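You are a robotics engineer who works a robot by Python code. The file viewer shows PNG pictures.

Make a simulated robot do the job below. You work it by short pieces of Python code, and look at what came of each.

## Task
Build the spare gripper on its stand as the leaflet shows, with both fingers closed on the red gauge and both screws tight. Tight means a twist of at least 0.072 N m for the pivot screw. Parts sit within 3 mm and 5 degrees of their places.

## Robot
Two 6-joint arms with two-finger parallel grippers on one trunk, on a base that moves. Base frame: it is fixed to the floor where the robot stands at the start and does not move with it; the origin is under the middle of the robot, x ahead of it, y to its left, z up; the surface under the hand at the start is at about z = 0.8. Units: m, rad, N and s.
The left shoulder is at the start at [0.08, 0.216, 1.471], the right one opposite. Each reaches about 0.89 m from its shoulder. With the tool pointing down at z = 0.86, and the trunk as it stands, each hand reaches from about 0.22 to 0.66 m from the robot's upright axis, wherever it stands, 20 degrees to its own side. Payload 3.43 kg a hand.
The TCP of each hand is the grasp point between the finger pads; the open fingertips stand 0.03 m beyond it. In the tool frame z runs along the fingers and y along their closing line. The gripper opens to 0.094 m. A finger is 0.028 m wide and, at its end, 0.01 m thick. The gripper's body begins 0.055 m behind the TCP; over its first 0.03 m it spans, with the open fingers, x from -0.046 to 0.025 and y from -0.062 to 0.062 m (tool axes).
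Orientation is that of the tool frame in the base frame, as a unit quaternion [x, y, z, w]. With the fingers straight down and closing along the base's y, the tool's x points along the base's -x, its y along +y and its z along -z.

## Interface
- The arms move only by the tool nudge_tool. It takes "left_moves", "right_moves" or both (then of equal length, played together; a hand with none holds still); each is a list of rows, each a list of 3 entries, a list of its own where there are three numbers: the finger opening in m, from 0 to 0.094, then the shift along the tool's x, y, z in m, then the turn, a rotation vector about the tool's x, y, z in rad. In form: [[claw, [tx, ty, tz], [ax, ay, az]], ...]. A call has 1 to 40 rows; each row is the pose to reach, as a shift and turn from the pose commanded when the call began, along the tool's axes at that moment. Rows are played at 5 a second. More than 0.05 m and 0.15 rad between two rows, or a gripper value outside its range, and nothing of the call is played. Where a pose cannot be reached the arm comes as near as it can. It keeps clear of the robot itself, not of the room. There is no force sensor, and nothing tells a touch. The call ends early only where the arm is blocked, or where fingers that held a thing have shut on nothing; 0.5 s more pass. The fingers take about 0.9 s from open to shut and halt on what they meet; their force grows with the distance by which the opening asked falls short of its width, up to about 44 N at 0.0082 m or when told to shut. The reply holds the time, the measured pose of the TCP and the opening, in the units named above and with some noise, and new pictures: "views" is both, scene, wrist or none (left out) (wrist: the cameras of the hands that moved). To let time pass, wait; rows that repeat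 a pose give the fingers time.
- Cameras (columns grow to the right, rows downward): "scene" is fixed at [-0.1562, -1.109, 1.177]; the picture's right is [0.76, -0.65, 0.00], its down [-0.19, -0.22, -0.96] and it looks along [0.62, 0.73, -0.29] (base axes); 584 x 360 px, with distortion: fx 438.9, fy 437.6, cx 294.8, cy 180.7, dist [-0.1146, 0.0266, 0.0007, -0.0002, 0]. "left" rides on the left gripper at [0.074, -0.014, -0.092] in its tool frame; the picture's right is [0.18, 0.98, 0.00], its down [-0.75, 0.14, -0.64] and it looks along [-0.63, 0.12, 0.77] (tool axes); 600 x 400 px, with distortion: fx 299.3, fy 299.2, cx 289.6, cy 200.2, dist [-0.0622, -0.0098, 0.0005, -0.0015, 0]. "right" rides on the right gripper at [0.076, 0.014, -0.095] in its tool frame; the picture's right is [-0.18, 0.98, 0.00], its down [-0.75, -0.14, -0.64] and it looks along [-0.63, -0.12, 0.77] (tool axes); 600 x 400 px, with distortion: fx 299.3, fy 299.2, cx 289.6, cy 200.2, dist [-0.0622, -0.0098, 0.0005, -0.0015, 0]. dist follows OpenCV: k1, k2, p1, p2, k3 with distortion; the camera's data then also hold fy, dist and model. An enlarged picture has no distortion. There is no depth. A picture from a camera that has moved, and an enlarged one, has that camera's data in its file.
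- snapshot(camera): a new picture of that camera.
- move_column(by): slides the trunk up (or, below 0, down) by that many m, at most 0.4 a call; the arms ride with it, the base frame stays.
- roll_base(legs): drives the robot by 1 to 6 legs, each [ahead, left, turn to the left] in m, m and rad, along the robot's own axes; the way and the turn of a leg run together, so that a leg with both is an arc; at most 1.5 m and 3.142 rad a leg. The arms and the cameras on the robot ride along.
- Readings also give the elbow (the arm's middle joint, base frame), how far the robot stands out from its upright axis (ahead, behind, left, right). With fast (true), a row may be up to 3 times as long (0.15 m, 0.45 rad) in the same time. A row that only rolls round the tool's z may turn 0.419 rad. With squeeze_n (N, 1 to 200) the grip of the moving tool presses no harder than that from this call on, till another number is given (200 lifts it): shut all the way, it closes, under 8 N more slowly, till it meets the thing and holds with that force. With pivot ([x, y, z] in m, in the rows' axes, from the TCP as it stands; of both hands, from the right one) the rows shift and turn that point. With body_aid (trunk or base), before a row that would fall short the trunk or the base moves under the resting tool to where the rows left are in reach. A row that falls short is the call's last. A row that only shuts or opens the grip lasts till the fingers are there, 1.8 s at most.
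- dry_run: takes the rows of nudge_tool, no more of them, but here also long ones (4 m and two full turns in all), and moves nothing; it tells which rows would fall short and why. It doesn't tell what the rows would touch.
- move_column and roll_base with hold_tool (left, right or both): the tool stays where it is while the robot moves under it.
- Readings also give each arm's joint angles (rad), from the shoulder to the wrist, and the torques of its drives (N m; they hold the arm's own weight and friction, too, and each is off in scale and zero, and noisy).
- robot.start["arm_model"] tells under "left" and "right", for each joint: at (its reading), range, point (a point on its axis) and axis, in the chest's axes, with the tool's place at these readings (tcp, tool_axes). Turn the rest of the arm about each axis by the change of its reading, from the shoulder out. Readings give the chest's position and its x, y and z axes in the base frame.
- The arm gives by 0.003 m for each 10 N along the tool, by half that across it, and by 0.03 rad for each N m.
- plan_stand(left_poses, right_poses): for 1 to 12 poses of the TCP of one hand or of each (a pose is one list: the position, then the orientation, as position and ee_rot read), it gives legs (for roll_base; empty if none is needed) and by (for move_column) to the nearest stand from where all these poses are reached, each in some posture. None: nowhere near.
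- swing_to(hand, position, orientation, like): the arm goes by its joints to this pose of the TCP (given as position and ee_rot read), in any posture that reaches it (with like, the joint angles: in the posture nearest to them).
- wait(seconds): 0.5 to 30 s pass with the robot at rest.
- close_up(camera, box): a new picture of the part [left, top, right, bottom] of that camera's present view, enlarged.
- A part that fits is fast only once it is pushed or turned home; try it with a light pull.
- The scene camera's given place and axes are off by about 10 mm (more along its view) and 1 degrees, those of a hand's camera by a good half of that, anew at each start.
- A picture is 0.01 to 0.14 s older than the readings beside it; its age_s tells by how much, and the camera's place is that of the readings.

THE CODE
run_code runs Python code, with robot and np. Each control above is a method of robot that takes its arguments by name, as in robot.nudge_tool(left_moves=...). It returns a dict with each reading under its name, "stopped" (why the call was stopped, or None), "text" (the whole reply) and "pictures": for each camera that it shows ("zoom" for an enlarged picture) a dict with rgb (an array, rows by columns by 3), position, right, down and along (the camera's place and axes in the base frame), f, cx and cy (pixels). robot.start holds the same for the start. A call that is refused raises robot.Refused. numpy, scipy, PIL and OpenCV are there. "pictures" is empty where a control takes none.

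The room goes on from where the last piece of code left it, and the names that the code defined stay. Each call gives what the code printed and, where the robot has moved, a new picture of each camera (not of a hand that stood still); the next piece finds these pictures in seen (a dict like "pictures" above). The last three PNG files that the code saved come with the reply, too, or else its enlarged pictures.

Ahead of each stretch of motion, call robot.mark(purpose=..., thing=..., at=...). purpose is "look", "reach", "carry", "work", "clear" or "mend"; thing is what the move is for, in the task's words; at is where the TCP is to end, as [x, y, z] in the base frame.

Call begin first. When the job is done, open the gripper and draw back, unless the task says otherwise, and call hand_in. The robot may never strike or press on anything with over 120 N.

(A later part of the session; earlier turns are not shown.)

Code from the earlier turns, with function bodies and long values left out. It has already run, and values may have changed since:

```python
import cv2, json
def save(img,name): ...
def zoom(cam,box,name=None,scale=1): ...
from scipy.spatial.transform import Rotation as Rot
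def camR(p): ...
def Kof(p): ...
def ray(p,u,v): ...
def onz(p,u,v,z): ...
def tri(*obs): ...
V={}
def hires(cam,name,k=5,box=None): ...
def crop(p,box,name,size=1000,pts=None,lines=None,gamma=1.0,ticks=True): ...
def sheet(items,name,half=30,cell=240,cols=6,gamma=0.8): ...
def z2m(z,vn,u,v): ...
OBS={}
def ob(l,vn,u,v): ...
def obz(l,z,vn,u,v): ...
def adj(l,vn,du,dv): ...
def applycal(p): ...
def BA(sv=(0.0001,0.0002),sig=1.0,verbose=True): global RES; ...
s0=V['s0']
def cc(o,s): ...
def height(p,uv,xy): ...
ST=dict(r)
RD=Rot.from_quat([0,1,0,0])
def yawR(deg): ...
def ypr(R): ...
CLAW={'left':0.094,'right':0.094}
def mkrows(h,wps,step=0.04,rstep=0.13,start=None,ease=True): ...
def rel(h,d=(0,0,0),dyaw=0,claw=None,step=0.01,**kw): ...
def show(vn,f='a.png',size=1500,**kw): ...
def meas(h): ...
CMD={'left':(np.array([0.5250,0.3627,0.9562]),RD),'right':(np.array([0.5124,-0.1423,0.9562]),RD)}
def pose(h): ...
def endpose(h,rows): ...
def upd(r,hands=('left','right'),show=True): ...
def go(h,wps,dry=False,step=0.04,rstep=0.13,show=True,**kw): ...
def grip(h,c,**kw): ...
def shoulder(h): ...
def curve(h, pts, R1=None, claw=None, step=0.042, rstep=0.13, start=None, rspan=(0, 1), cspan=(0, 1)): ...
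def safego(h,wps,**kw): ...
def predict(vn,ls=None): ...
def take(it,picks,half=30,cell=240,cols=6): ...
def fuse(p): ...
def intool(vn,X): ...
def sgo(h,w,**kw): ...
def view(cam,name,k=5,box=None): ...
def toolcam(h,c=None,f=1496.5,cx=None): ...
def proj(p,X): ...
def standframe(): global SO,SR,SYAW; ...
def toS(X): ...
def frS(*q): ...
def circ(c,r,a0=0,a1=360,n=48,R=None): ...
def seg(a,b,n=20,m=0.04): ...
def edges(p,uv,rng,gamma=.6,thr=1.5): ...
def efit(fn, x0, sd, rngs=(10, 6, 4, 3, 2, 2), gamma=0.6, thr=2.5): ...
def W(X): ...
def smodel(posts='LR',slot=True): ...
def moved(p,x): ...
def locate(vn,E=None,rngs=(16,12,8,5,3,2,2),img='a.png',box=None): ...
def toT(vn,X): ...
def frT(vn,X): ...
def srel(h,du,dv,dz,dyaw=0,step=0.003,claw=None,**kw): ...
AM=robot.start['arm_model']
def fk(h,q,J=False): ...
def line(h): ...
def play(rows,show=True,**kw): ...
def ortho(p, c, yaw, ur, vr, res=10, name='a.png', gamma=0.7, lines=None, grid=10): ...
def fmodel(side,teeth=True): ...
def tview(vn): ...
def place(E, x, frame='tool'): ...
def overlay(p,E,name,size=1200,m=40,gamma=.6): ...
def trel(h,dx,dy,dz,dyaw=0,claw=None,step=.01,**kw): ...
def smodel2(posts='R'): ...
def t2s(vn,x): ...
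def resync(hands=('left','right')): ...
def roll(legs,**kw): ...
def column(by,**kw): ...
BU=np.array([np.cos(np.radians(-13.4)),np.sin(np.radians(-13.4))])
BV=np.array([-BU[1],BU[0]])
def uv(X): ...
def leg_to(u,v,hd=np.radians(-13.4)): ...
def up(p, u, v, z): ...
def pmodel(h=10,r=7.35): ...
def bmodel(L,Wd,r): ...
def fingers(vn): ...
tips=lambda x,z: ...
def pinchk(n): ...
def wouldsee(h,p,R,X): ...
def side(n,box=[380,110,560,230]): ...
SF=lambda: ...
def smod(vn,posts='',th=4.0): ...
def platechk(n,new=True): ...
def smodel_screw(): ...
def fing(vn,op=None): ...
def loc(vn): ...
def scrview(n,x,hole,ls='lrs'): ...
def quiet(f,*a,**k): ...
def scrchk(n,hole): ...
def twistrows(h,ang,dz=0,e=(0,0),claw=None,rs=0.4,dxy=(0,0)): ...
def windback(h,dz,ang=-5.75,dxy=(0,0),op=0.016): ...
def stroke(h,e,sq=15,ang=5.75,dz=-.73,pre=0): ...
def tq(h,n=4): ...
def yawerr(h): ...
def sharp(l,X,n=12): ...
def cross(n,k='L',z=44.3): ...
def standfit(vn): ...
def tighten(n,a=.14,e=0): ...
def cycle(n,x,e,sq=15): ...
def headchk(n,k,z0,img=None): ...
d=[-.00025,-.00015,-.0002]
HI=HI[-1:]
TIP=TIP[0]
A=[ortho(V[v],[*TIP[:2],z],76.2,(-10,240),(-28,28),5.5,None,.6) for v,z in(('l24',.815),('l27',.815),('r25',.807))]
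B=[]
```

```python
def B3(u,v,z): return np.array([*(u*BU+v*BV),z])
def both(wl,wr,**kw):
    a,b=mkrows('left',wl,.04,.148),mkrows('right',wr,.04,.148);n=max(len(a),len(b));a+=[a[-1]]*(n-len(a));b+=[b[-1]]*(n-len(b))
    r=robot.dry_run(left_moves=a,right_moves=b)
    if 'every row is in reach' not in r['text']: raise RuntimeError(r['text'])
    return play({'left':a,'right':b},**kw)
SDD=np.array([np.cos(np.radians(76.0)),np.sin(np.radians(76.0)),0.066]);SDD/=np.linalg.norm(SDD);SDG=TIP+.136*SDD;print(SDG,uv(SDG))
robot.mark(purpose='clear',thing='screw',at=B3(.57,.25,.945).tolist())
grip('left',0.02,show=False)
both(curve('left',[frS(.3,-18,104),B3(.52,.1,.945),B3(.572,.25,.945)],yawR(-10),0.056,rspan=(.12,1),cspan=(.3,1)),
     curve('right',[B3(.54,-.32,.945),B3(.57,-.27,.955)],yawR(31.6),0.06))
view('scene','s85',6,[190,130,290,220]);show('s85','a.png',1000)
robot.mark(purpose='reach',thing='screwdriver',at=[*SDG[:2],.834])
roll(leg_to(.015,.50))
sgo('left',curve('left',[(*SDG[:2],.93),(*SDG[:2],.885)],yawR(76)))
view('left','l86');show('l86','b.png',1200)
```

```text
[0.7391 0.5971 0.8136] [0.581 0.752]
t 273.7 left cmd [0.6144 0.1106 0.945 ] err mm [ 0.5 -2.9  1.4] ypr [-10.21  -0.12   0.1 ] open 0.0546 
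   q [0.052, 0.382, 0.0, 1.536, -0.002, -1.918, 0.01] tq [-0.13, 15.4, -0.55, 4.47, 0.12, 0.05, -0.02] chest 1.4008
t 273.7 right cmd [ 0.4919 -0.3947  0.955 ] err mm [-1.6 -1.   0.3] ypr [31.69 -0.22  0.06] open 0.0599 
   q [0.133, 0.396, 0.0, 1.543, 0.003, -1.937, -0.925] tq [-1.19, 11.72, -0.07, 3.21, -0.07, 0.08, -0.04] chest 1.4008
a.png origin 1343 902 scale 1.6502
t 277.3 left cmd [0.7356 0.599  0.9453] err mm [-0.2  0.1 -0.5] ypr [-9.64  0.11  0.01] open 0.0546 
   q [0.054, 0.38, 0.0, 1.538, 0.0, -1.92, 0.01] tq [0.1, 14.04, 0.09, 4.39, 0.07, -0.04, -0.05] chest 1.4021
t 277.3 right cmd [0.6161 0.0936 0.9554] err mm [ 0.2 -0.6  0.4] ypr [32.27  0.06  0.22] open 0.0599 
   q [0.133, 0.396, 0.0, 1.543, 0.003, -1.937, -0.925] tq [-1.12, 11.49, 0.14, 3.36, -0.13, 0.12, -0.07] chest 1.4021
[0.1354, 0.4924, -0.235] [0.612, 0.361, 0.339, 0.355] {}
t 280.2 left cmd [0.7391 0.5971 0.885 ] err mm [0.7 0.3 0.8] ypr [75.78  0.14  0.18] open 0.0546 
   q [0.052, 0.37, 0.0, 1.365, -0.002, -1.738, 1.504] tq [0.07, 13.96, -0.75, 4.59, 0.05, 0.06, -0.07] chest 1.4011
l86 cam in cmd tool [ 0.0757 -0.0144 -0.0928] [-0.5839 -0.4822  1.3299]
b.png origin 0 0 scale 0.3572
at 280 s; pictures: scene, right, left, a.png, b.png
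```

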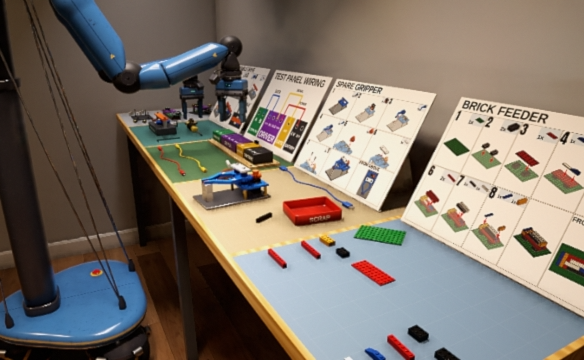

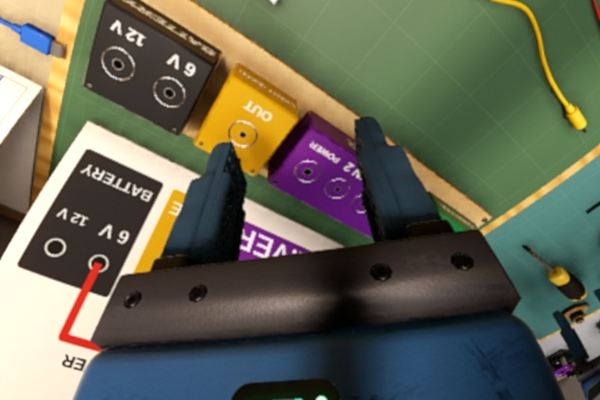

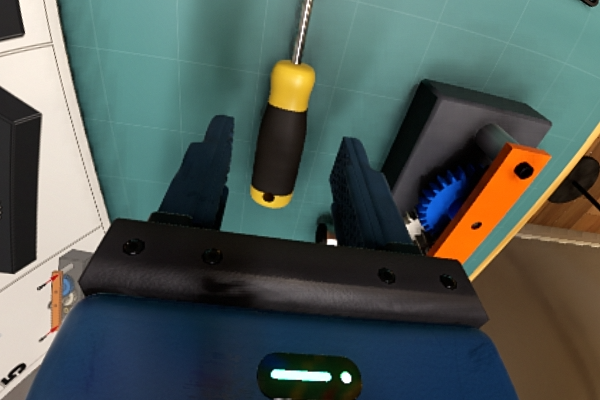

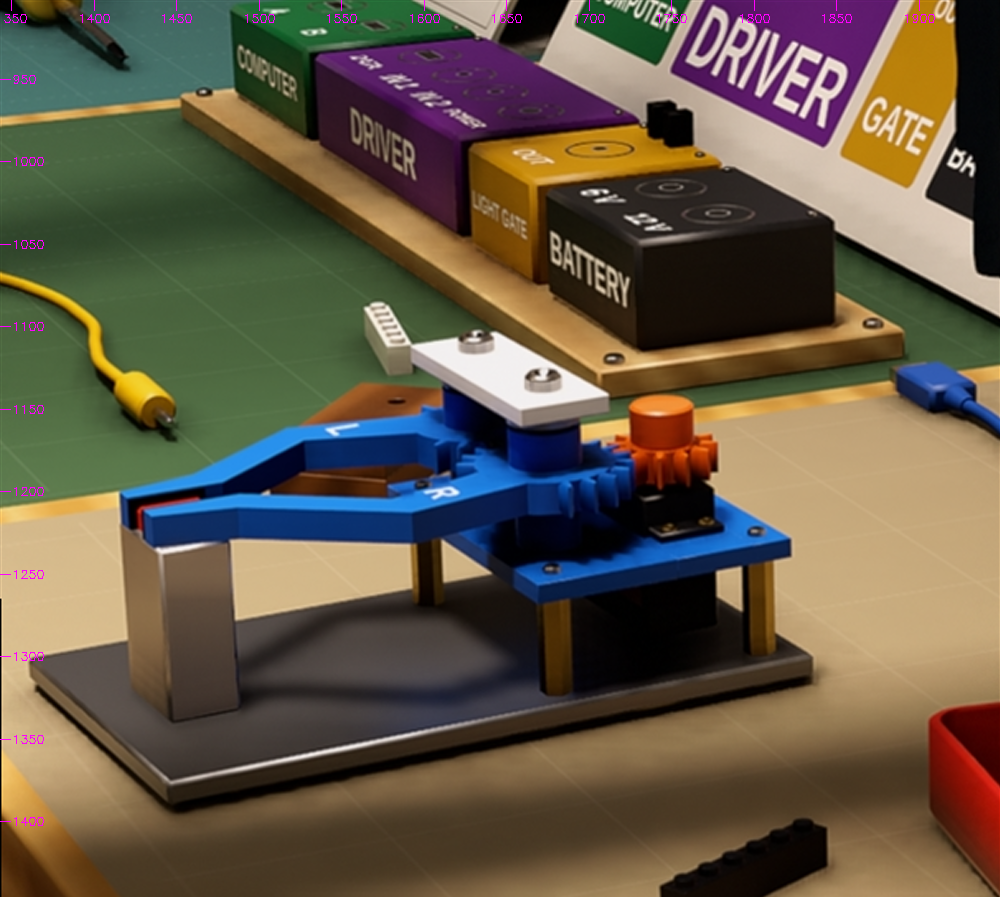

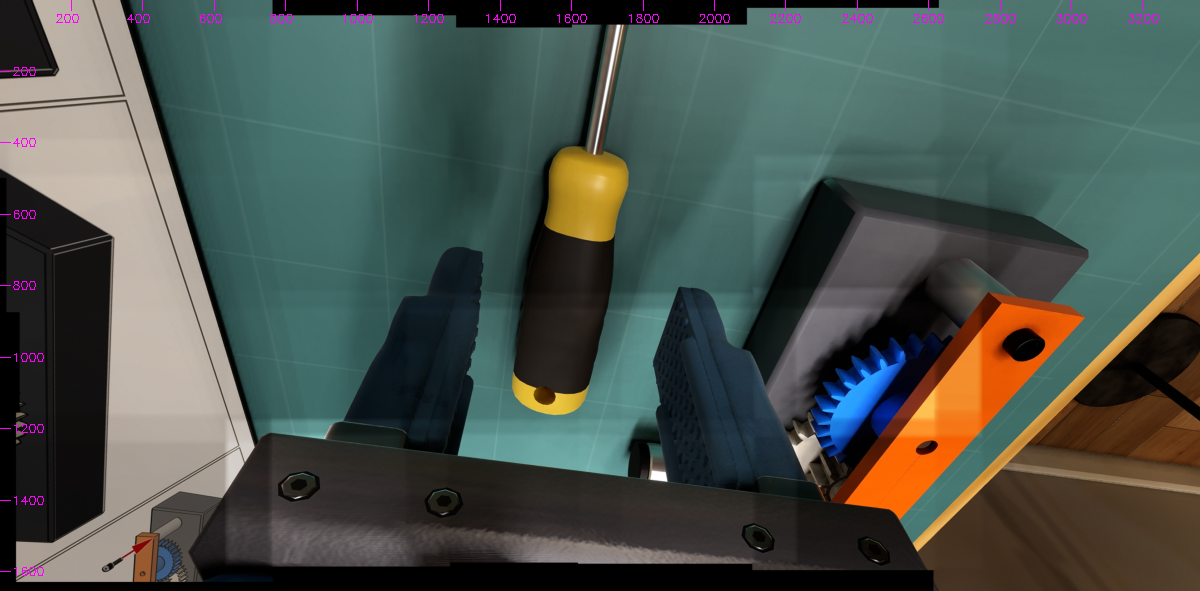

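```python
def sil(p,tip,d,parts=('shaft','neck','body'),rr=(2.75,12.7,16.0)):
    out=[];d=d/np.linalg.norm(d)
    for nm,s,r in(('shaft',np.linspace(16,94,40),rr[0]),('neck',np.linspace(109,122,8),rr[1]),('body',np.linspace(155,194,24),rr[2])):
        if nm not in parts:continue
        c=tip+s[:,None]*d/1000;w=c-p['position'];n=np.cross(d,w);n/=np.linalg.norm(n,axis=1)[:,None]
        out+=[c+n*r/1000,c-n*r/1000]
    return out
def ax(x): return TIP+x[:3]/1000,SDD+np.array([x[3]*.97,-x[3]*.24,x[4]])/200
x=efit(lambda x:[(V[v],e) for v in('l86','l24','l27','r25') for e in sil(V[v],*ax(x),rr=x[5:])],[0,0,0,0,0,2.75,12.7,16],[.5,.5,.5,2,2,.3,.5,.5],(16,12,8,6,5,4))
t,d=ax(x);d/=np.linalg.norm(d);print(t,d,t+.136*d,t+.18*d)
y=efit(lambda y:[(V['l86'],e) for e in sil(V['l86'],t+np.array([.97,-.24,0])*y[0]/1000,d+np.array([.97,-.24,0])*y[1]/200,rr=x[5:])],[0,0],[2,2],(12,8,6,4))
t2=t+np.array([.97,-.24,0])*y[0]/1000;d2=d+np.array([.97,-.24,0])*y[1]/200
print([(RD.apply(intool('l86',t2+s*d2))*1000).round(1) for s in(0,.136,.2)])
overlay(V['l86'],sil(V['l86'],t2,d2,rr=x[5:]),'a.png',800);RR=x[5:]
```

```text
efit [ 0.256 -0.041 -0.362 -0.336 -1.034  3.13  13.167 16.502] sd [0.124 0.484 0.093 0.052 0.207 0.01  0.039 0.023] inl 217/576 rms 0.53
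[0.7065 0.4653 0.8042] [0.2398 0.9689 0.0607] [0.7391 0.5971 0.8125] [0.7497 0.6397 0.8152]
efit [-0.813  0.942] sd [0.062 0.103] inl 65/144 rms 0.60
[array([-135.5,    0.1,  -81.2]), array([  0.3,   0.2, -73.3]), array([ 64.1,   0.3, -69.6])]
a.png origin 1389 -763 scale 0.424
at 280 s; pictures: a.png
```

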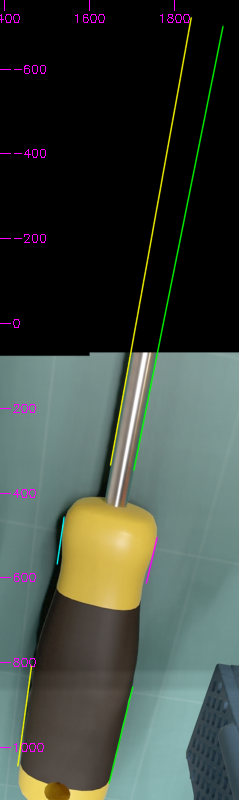

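```python
print(CMD, CLAW)
print(ST.keys())
print(ST['text'][:3000])
r=robot.snapshot(camera='scene')
from PIL import Image
Image.fromarray(r['pictures']['scene']['rgb']).resize((1168,720)).save('s.png')
r=robot.snapshot(camera='left')
Image.fromarray(r['pictures']['left']['rgb']).resize((1200,800)).save('l.png')
```

```text
{'left': (array([0.7391, 0.5971, 0.885 ]), Rotation.from_matrix(array([[-0.2419, -0.9703,  0.    ],
                            [-0.9703,  0.2419,  0.    ],
                            [-0.    ,  0.    , -1.    ]]))), 'right': (array([0.6161, 0.0936, 0.9554]), Rotation.from_matrix(array([[-0.8456, -0.5339, -0.    ],
                            [-0.5339,  0.8456,  0.    ],
                            [-0.    ,  0.    , -1.    ]])))} {'left': 0.05600000000000001, 'right': 0.06}
dict_keys(['stopped', 'text', 'time', 'left_position', 'left_ee_rot', 'left_opening', 'left_joint angles', 'left_joint torques', 'left_elbow', 'right_position', 'right_ee_rot', 'right_opening', 'right_joint angles', 'right_joint torques', 'right_elbow', 'trunk travel left (down, up)', 'robot x, y, heading', 'stands out', 'chest position', 'chest axes', 'pictures', "right joints allow a turn about the tool's z of", "left joints allow a turn about the tool's z of"])
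time: 280.2
left_position: [0.7398, 0.5974, 0.8858]
left_ee_rot: [-0.614, 0.789, 0.002, 0.0]
left_opening: 0.0546
left_joint angles: [0.052, 0.37, 0.0, 1.365, -0.002, -1.738, 1.504]
left_joint torques: [0.07, 13.96, -0.75, 4.59, 0.05, 0.06, -0.07]
left_elbow: [0.4263, 0.6539, 1.0762]
right_position: [0.6161, 0.0915, 0.9557]
right_ee_rot: [-0.278, 0.961, 0.002, 0.001]
right_opening: 0.0599
right_joint angles: [0.133, 0.396, 0.0, 1.543, 0.003, -1.937, -0.925]
right_joint torques: [-1.11, 11.69, 0.15, 3.29, -0.07, 0.1, -0.04]
right_elbow: [0.329, 0.2027, 1.0841]
left joints allow a turn about the tool's z of: [4.363, -1.396]
trunk travel left (down, up): [-0.732, 0.108]
robot x, y, heading: [0.1354, 0.4923, -0.235]
stands out: [0.612, 0.361, 0.339, 0.355]
chest position: [0.1351, 0.4919, 1.4011]
chest axes: [[0.9729, -0.2313, -0.0003], [0.2313, 0.9729, 0.0], [0.0003, -0.0001, 1.0]]
at 280 s; pictures: s.png, l.png
```

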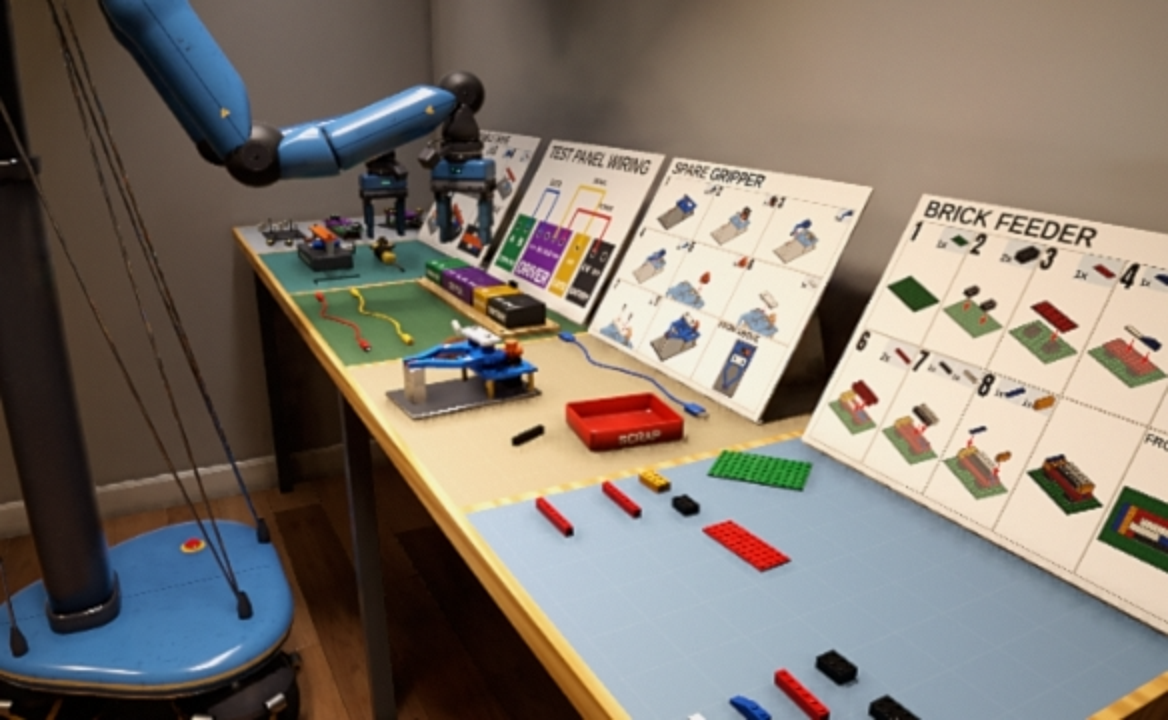

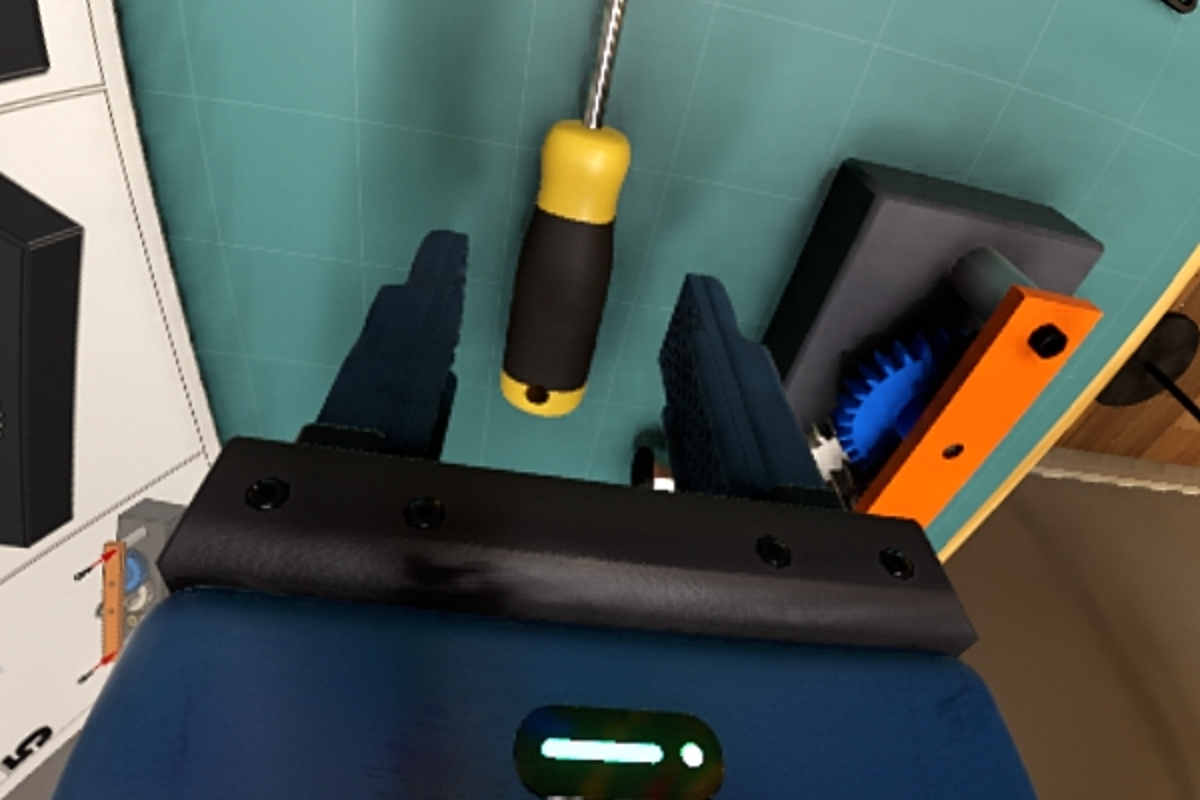

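```python
r=robot.close_up(camera='scene',box=[290,70,440,215])
Image.fromarray(r['pictures']['zoom']['rgb']).save('a.png')
```

```text
at 280 s; pictures: a.png
```

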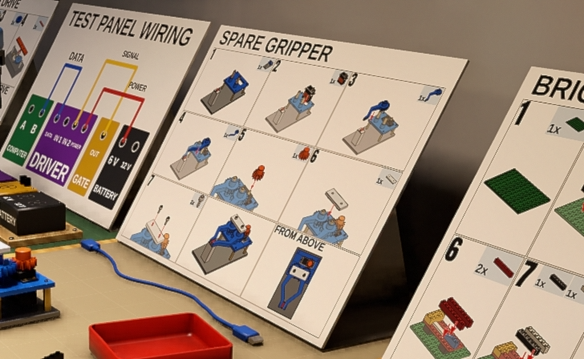

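```python
for h in AM: print(h,np.round(AM[h]['range'],2).tolist())
print(BU,BV,RD.as_matrix().round(2))
save(np.zeros((8,8,3),np.uint8),'a.png')
```

```text
left [[-1.87, 1.87], [-1.15, 2.16], [0.0, 0.0], [0.03, 2.57], [-2.86, 2.86], [-2.01, 2.01], [-3.0, 3.0]]
right [[-1.87, 1.87], [-1.15, 2.16], [0.0, 0.0], [0.03, 2.57], [-2.86, 2.86], [-2.01, 2.01], [-3.0, 3.0]]
[ 0.9728 -0.2317] [0.2317 0.9728] [[-1.  0.  0.]
 [ 0.  1.  0.]
 [ 0.  0. -1.]]
at 280 s; pictures: a.png
```

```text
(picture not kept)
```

```python
p,R=pose('left');tgt=p+(R*RD.inv()).apply([0.0003,0.0002,-0.0515])
robot.mark(purpose='reach',thing='screwdriver',at=tgt.tolist())
r=sgo('left',[(tgt+[0,0,.03],None,0.056),(tgt+[0,0,.008],None,0.052),(tgt,None,0.048)],squeeze_n=35)
r=grip('left',0.0,squeeze_n=35)
view('left','l87',5);show('l87','a.png',1200)
```

```text
t 281.2 left cmd [0.7389 0.5974 0.8335] err mm [-0.2 -2.1  0.8] ypr [75.78  0.02 -0.16] open 0.0473 
   q [0.052, 0.37, 0.0, 1.201, 0.002, -1.573, 1.503] tq [0.23, 14.65, -0.73, 4.95, 0.1, 0.09, -0.06] chest 1.4011
t 282.6 left cmd [0.7389 0.5974 0.8335] err mm [ 0.2 -2.1  1.1] ypr [75.78  0.18 -0.14] open 0.0311 
   q [0.052, 0.374, 0.0, 1.197, 0.002, -1.573, 1.503] tq [-0.75, 13.83, -0.77, 4.28, 0.07, 0.35, -0.07] chest 1.4011
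l87 cam in cmd tool [ 0.0765 -0.0134 -0.093 ] [-0.5793 -0.4805  1.3307]
a.png origin 0 0 scale 0.3572
at 283 s; pictures: scene, left, a.png
```

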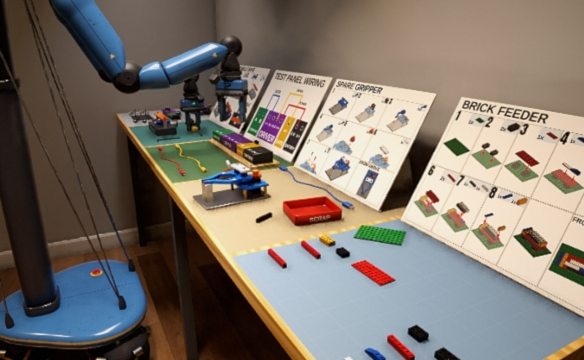

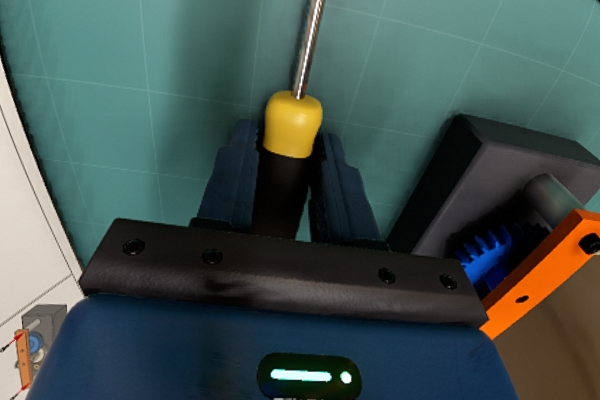

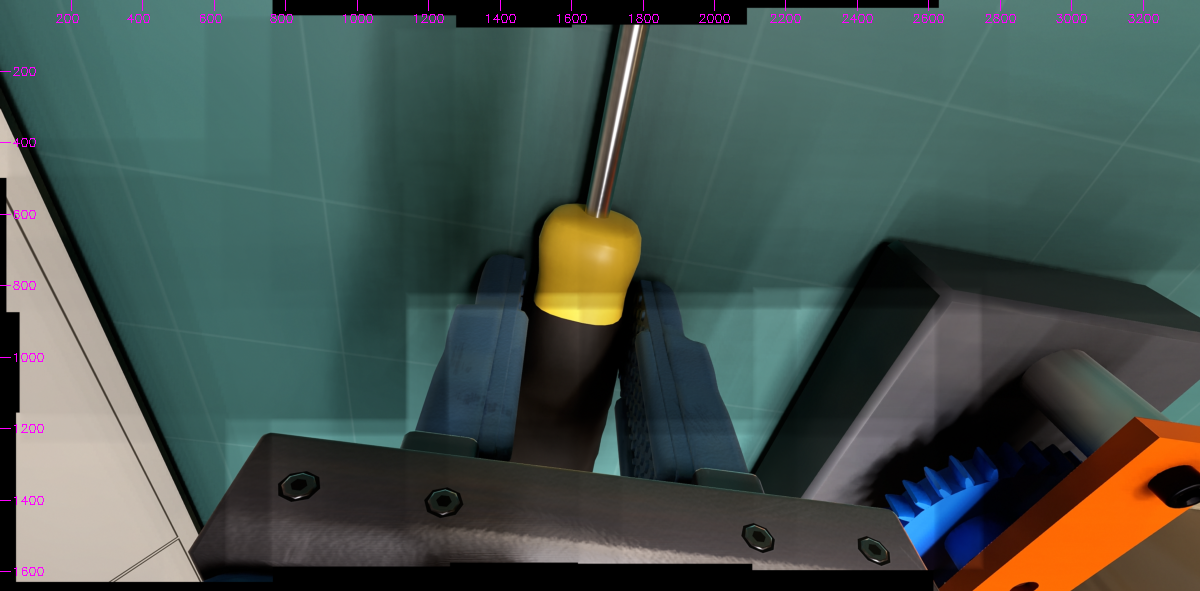

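```python
def drvL(x):
    # x: s-shift, y, z (mm) of the axis at s=136, yaw, pitch (deg) in the left tool frame
    d=Rot.from_euler('zy',[x[3],-x[4]],degrees=True).apply([-1,0,0]);d=np.array([d[0],d[1],-abs(d[2]) if x[4]>0 else abs(d[2])])
    g=np.array(x[:3])/1000
    return g-d*.136,d
def fitL(vn,x0=(0,0,21.5,0,3.5),f='a.png'):
    p=tview(vn)
    x=efit(lambda x:[(p,e) for e in sil(p,*drvL(x),('shaft','neck'),RR)],x0,[.01,1,2,2,2],(20,14,8,5,3,2))
    t,d=drvL(x);E=sil(p,t,d,('shaft','neck','body'),RR)
    Rr=Rot.align_vectors([d],[[0,0,1]])[0]
    E+=[t+d*s/1000+Rr.apply(circ([0,0,0],r_))/1000 for s,r_ in((100,3),(130,13))]
    crop(p,[1300,50,2100,1300],f,900,lines=E,gamma=.7);return x
print(RR)
GL=dict(cmd=CMD['left'],st=dict(ST))
xL0=fitL('l87')
robot.mark(purpose='carry',thing='screwdriver',at=(CMD['left'][0]+[0,0,.1]).tolist())
column(0.10)
view('left','l88',5);xL1=fitL('l88',xL0,'b.png')
```

```text
[ 3.1296 13.1668 16.5021]
efit [-0.    -0.03  22.999 -0.173  4.657] sd [0.01  0.098 0.74  0.127 1.015] inl 37/96 rms 0.24
a.png origin 1300 50 scale 0.72
t 284.4 left cmd [0.7389 0.5974 0.9341] err mm [ 0.1 -0.4 -1.1] ypr [75.78  0.18 -0.14] open 0.0311 
   q [0.052, 0.374, 0.0, 1.192, 0.002, -1.566, 1.503] tq [-0.86, 14.23, -0.42, 5.45, 0.12, -0.03, 0.01] chest 1.5017
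t 284.4 right cmd [0.6161 0.0936 1.056 ] err mm [-1.1 -1.2 -1.3] ypr [32.27  0.1   0.33] open 0.0599 
   q [0.133, 0.394, 0.0, 1.541, 0.003, -1.934, -0.927] tq [-0.89, 11.82, 0.11, 3.41, -0.05, 0.01, -0.06] chest 1.5017
l88 cam in cmd tool [ 0.0751 -0.0134 -0.0906] [-0.5787 -0.4804  1.3314]
efit [-0.    -0.033 23.192 -0.128  4.976] sd [0.01  0.105 0.753 0.131 1.029] inl 36/96 rms 0.18
b.png origin 1300 50 scale 0.72
at 284 s; pictures: scene, right, left, a.png, b.png
```

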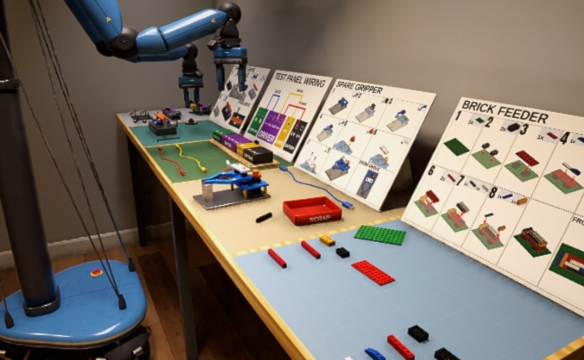

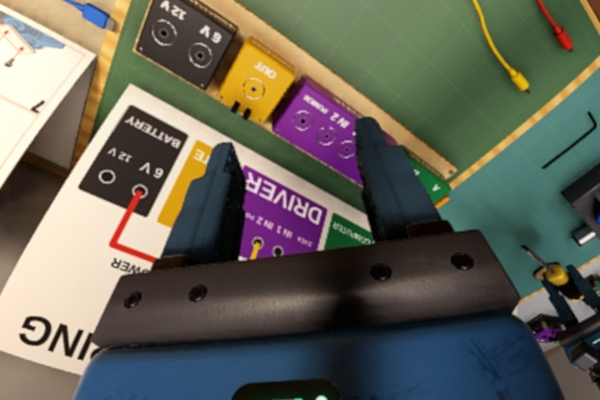

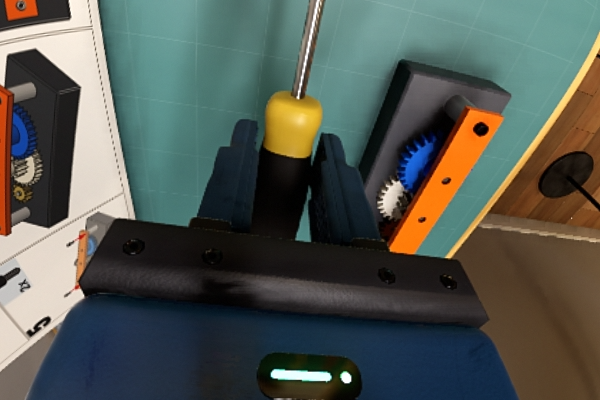

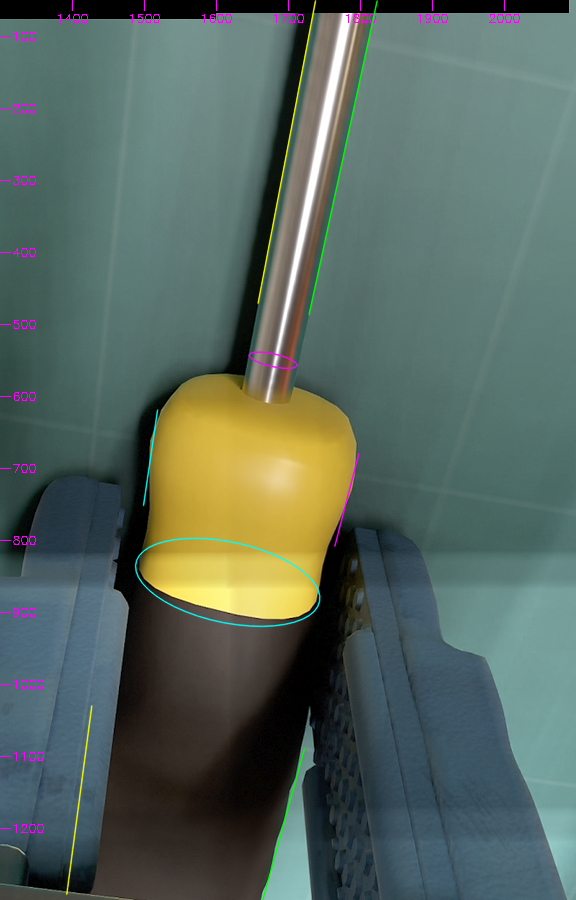

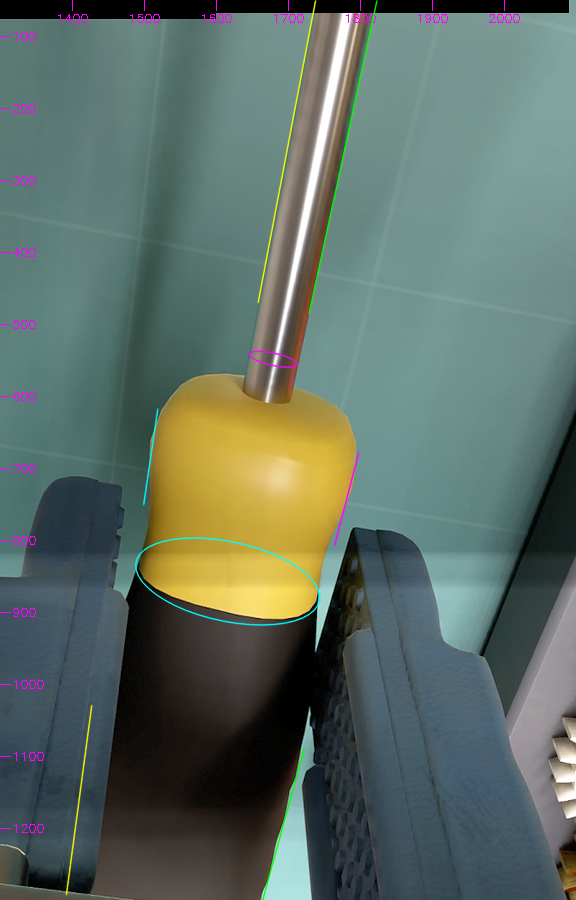

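```python
dL=np.array([-.9982,0,-.0607]);gL=np.array([0,0,.022])
AZ=-58.4
RH=Rot.align_vectors([[0,0,1],[np.cos(np.radians(AZ)),np.sin(np.radians(AZ)),0]],[dL,[0,0,1]],weights=[np.inf,1])[0]
HP=B3(.56,.55,.986);pH=HP-RH.apply(gL)
print(RH.as_matrix().round(3),pH,np.degrees((pose('left')[1].inv()*RH).magnitude()))
wl=curve('left',[(pose('left')[0]*.7+pH*.3)*[1,1,0]+[0,0,1.0],pH],RH,rspan=(0,1))
for w in wl:
    p,R=w[0],w[1];print('tcp',p.round(3),'tip',(p+R.apply(gL-dL*.136)).round(3),'butt',(p+R.apply(gL+dL*.071)).round(3),'cam',(p+R.apply([.1,-.014,-.092])).round(3),'wrist',(p+R.apply([0,0,-.25])).round(3), np.round(uv(p+R.apply(gL+dL*.071)),3))
go('left',wl,dry=True,rstep=.148)
def raw2(vn,u,v):
    K=np.array([[299.3,0,289.6],[0,299.2,200.2],[0,0,1]]);q=cv2.undistortPoints(np.array([[[u,v]]],float),K,np.array([-0.0622,-0.0098,0.0005,-0.0015,0]))[0,0]
    p=V[vn];return (p,q[0]*p['f']+p['cx'],q[1]*p['f']+p['cy'])
print(tri(raw2('l86',523,171),raw2('l88',481,129)))
wr=curve('right',[HP*[1,1,0]+[0,0,1.102]],yawR(31.6),.056)
go('right',wr,dry=True,rstep=.148)
save(np.zeros((8,8,3),np.uint8),'a.png')
```

```text
[[-0.032  0.852  0.523]
 [ 0.052  0.524 -0.85 ]
 [-0.998  0.    -0.061]] [0.6607 0.424  0.9873] 147.21589506015502
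tcp [0.737 0.594 0.938] tip [0.7   0.464 0.905] butt [0.759 0.662 0.922] cam [0.718 0.494 1.029] wrist [0.726 0.593 1.188] [0.584 0.82 ]
tcp [0.735 0.588 0.946] tip [0.689 0.462 0.908] butt [0.763 0.654 0.933] cam [0.698 0.489 1.033] wrist [0.7   0.585 1.194] [0.591 0.813]
tcp [0.732 0.581 0.954] tip [0.679 0.461 0.91 ] butt [0.767 0.645 0.945] cam [0.679 0.485 1.036] wrist [0.675 0.579 1.198] [0.597 0.805]
tcp [0.729 0.575 0.963] tip [0.67  0.46  0.911] butt [0.77  0.635 0.958] cam [0.66  0.483 1.037] wrist [0.65  0.575 1.2  ] [0.602 0.796]
tcp [0.726 0.568 0.971] tip [0.661 0.46  0.912] butt [0.773 0.624 0.971] cam [0.643 0.482 1.037] wrist [0.626 0.574 1.2  ] [0.607 0.786]
tcp [0.723 0.561 0.978] tip [0.654 0.46  0.912] butt [0.774 0.613 0.983] cam [0.627 0.482 1.035] wrist [0.603 0.573 1.197] [0.611 0.775]
tcp [0.719 0.553 0.984] tip [0.648 0.459 0.91 ] butt [0.774 0.6   0.995] cam [0.611 0.483 1.031] wrist [0.581 0.574 1.192] [0.614 0.763]
tcp [0.715 0.545 0.989] tip [0.643 0.458 0.908] butt [0.773 0.586 1.006] cam [0.598 0.484 1.025] wrist [0.561 0.576 1.184] [0.616 0.749]
tcp [0.711 0.535 0.993] tip [0.64  0.456 0.904] butt [0.771 0.571 1.016] cam [0.586 0.485 1.017] wrist [0.543 0.578 1.174] [0.617 0.734]
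tcp [0.707 0.526 0.995] tip [0.637 0.454 0.899] butt [0.767 0.556 1.024] cam [0.576 0.487 1.007] wrist [0.528 0.582 1.161] [0.617 0.718]
tcp [0.702 0.516 0.996] tip [0.636 0.452 0.892] butt [0.762 0.54  1.031] cam [0.568 0.489 0.995] wrist [0.515 0.586 1.146] [0.616 0.702]
tcp [0.698 0.506 0.996] tip [0.635 0.45  0.885] butt [0.756 0.524 1.036] cam [0.563 0.491 0.982] wrist [0.504 0.592 1.129] [0.614 0.685]
tcp [0.693 0.496 0.995] tip [0.637 0.447 0.878] butt [0.749 0.509 1.04 ] cam [0.559 0.494 0.969] wrist [0.497 0.598 1.112] [0.611 0.668]
tcp [0.689 0.487 0.994] tip [0.639 0.444 0.871] butt [0.741 0.493 1.044] cam [0.558 0.497 0.956] wrist [0.493 0.604 1.094] [0.607 0.652]
tcp [0.685 0.477 0.993] tip [0.642 0.44  0.866] butt [0.732 0.478 1.048] cam [0.559 0.499 0.943] wrist [0.491 0.611 1.077] [0.602 0.635]
tcp [0.68  0.467 0.992] tip [0.647 0.435 0.861] butt [0.723 0.463 1.051] cam [0.563 0.501 0.931] wrist [0.493 0.617 1.061] [0.596 0.618]
tcp [0.676 0.457 0.991] tip [0.652 0.43  0.857] butt [0.712 0.449 1.054] cam [0.568 0.503 0.921] wrist [0.497 0.623 1.046] [0.589 0.602]
tcp [0.671 0.447 0.99 ] tip [0.657 0.424 0.853] butt [0.701 0.436 1.055] cam [0.575 0.503 0.911] wrist [0.504 0.628 1.031] [0.581 0.586]
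tcp [0.667 0.438 0.989] tip [0.663 0.417 0.851] butt [0.689 0.422 1.057] cam [0.583 0.503 0.903] wrist [0.513 0.633 1.018] [0.573 0.571]
tcp [0.662 0.428 0.988] tip [0.67  0.409 0.85 ] butt [0.677 0.41  1.057] cam [0.593 0.501 0.896] wrist [0.525 0.636 1.007] [0.564 0.556]
tcp [0.661 0.424 0.987] tip [0.672 0.405 0.85 ] butt [0.672 0.405 1.057] cam [0.597 0.5   0.893] wrist [0.53  0.636 1.003] [0.56 0.55]
21 every row is in reach
(array([0.6107, 0.6087, 0.8676]), [0.00026, 0.00026])
9 every row is in reach
at 284 s; pictures: scene, a.png
```

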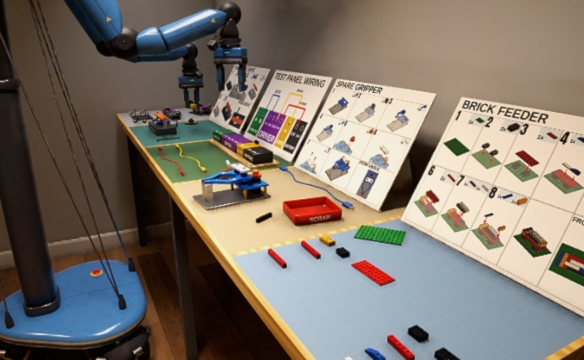

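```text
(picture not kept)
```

```python
pre=HP*[1,1,0]+[0,0,1.112]
pr=pose('right')[0]
wr=curve('right',[(pr*.55+pre*.45)*[1,1,0]+[0,0,1.112],pre],yawR(31.6),.056,step=.0165)
print(len(wl),len(wr))
robot.mark(purpose='carry',thing='screwdriver',at=pH.tolist())
r=both(wl,wr)
view('left','l89',5);view('right','r89',5);view('scene','s89',6,[150,10,270,150])
xL2=fitL('l89',xL1,None)
show('r89','a.png',1400);show('s89','b.png',900)
```

```text
21 21
Traceback (most recent call last):
  File "code104", line 6, in <module>
    r=both(wl,wr)
  File "code96", line 6, in both
    if 'every row is in reach' not in r['text']: raise RuntimeError(r['text'])
                                                 ^^^^^^^^^^^^^^^^^^^^^^^^^^^^^
RuntimeError: right hand would fall short: row 5, 6, 7, 8, 9, 10, 11, 12, 13, 14, 15, 16, 17, 18, 19, 20 (row 5: joint 5 at its end (1 is at the shoulder); short by 0.009 m and 0.0 rad; another posture of the arm reaches the last pose; with body_aid the robot looks for a place from which the rows are in reach)
at 284 s; pictures: scene
```

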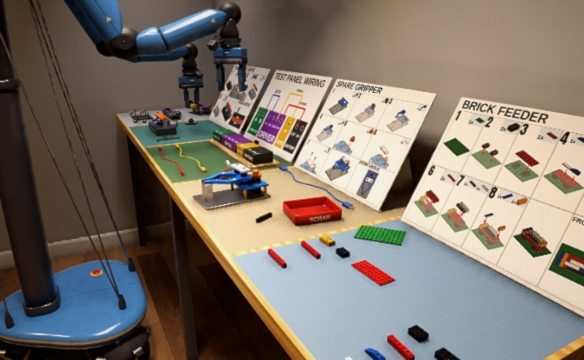

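```python
quiet(view,'right','r88',5)
for uv_ in[(450,192),(435,205),(455,170)]: X=onz(*raw2('r88',*uv_),.83);print(X,uv(X))
HP=B3(.56,.55,.980);pH=HP-RH.apply(gL)
wl=curve('left',[(pose('left')[0]*.7+pH*.3)*[1,1,0]+[0,0,.99],pH],RH)
pre=HP*[1,1,0]+[0,0,1.102]
wr=curve('right',[pre],yawR(31.6),.056,step=.0165)
print(len(wl),len(wr))
for a,b in list(zip(wl,wr))[-6:]: print('butt',(a[0]+a[1].apply(gL+dL*.071)).round(3),'right fingertips',(b[0]-[0,0,.03]).round(3))
a,b=mkrows('left',wl,.04,.148),mkrows('right',wr,.04,.148);print(robot.dry_run(left_moves=a,right_moves=b)['text'])
save(np.zeros((8,8,3),np.uint8),'a.png')
```

```text
[0.7076 0.3753 0.83  ] [0.601 0.529]
[0.7365 0.3709 0.83  ] [0.631 0.531]
[0.6735 0.355  0.83  ] [0.573 0.501]
21 21
butt [0.722 0.462 1.044] right fingertips [0.66  0.336 1.062]
butt [0.712 0.448 1.046] right fingertips [0.663 0.352 1.064]
butt [0.701 0.435 1.049] right fingertips [0.665 0.368 1.066]
butt [0.689 0.422 1.05 ] right fingertips [0.668 0.383 1.069]
butt [0.677 0.41  1.051] right fingertips [0.671 0.399 1.071]
butt [0.672 0.405 1.051] right fingertips [0.672 0.405 1.072]
every row is in reach
at 284 s; pictures: scene, a.png
```

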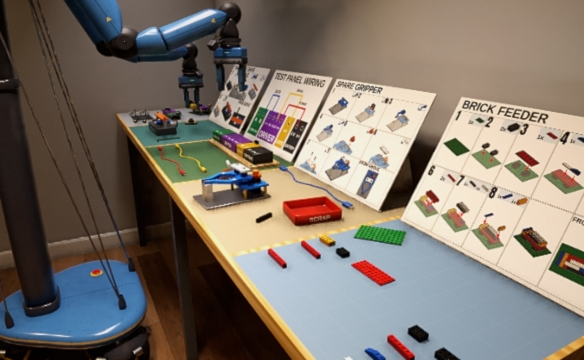

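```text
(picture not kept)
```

```python
robot.mark(purpose='carry',thing='screwdriver',at=pH.tolist())
r=both(wl,wr)
view('left','l89',5);view('right','r89',5);view('scene','s89',6,[150,10,270,150])
xL2=fitL('l89',xL1,None)
show('r89','a.png',1400);show('s89','b.png',900)
```

```text
t 289.0 left cmd [0.6607 0.424  0.9813] err mm [-0.4 -0.7  0.5] ypr [-87.65 -31.57 -85.7 ] open 0.0312 
   q [-0.054, -0.058, 0.0, 1.285, 1.852, -0.768, -2.007] tq [-0.66, 7.16, -0.94, 5.13, 1.31, -0.32, -0.01] chest 1.5017
t 289.0 right cmd [0.6722 0.4052 1.102 ] err mm [ 0.5 -0.   0.3] ypr [31.58 -0.17 -0.19] open 0.057 
   q [-0.504, 0.555, 0.0, 1.431, -0.003, -1.986, -0.281] tq [-0.44, 12.89, 0.25, 3.43, 0.07, 0.16, -0.1] chest 1.5017
l89 cam in cmd tool [ 0.0747 -0.0145 -0.0925] [-0.5791 -0.4772  1.3252]
r89 cam in cmd tool [ 0.0762  0.0134 -0.0937] [-0.5039 -0.6114  1.6756]
efit [-0.     0.058 23.354 -0.182  5.542] sd [0.01  0.118 0.782 0.148 1.11 ] inl 37/96 rms 0.31
a.png origin 0 0 scale 0.4168
b.png origin 1072 150 scale 1.0309
at 289 s; pictures: scene, right, left, a.png, b.png
```

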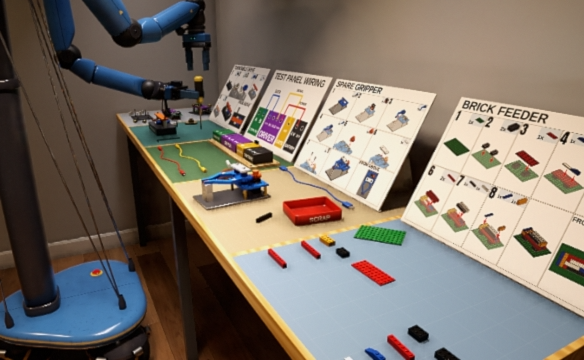

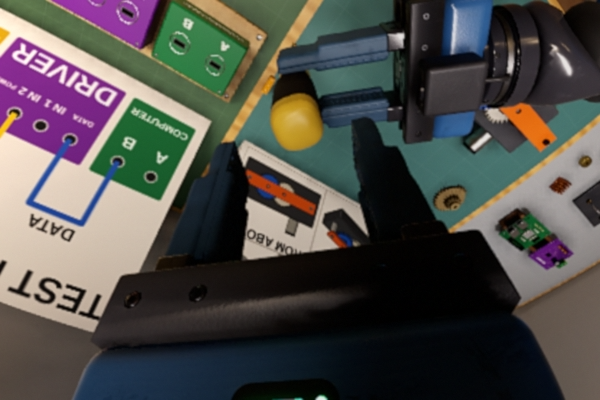

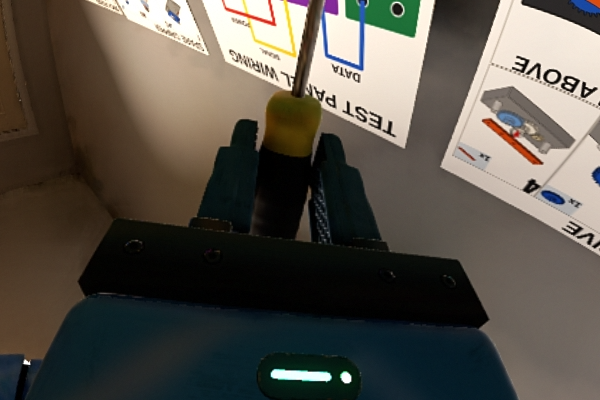

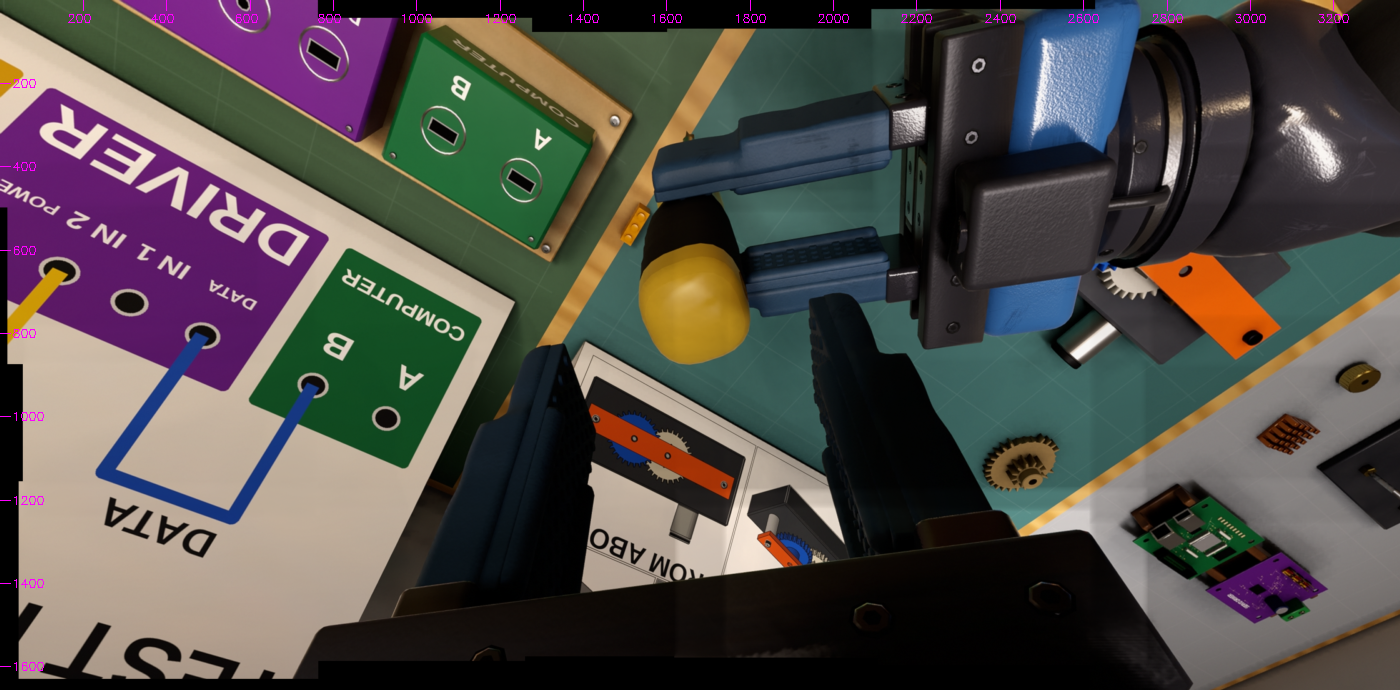

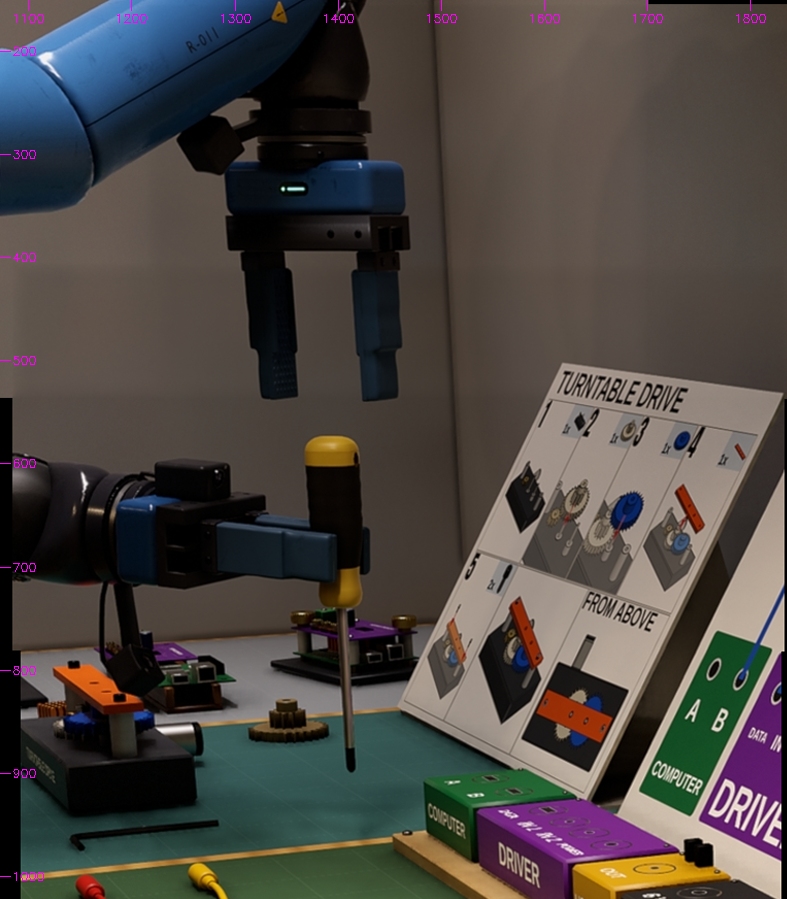

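```python
vl=V['l89'];tipw=vl['tcp']+vl['Rt'].apply(gL-dL*.136);dw=vl['Rt'].apply(dL)
print('tip',tipw,'dir',dw,'in right tool: tip',intool('r89',tipw)*1000,'butt',intool('r89',tipw+dw*.207)*1000)
def ring(t,d,s,r): return t+d*s/1000+Rot.align_vectors([d],[[0,0,1]])[0].apply(circ([0,0,0],r))/1000
vr=V['r89'];ax=np.array([vr['tcp']+vr['Rt'].apply([0,0,z]) for z in(-.15,.26)]);ax2=np.array([vr['tcp']+vr['Rt'].apply([0,0,z]) for z in(.03,.26)])
crop(vr,[1400,250,1950,950],'a.png',1000,lines=sil(vr,tipw,dw,rr=RR)+[ring(tipw,dw,192,16),ring(tipw,dw,207,8),ring(tipw,dw,0,1),ax2],gamma=.6)
crop(V['s89'],[1250,280,1500,920],'b.png',1400,lines=sil(V['s89'],tipw,dw,rr=RR)+[ring(tipw,dw,192,16),ring(tipw,dw,207,8),ring(tipw,dw,0,1),ax],gamma=.6)
```

```text
tip [0.6715 0.4054 0.8437] dir [ 0.0031 -0.0018  1.    ] in right tool: tip [  0.9342   2.0982 257.9196] butt [ 0.4194  0.5362 50.917 ]
a.png origin 1400 250 scale 1.4286
b.png origin 1250 280 scale 2.1875
at 289 s; pictures: a.png, b.png
```

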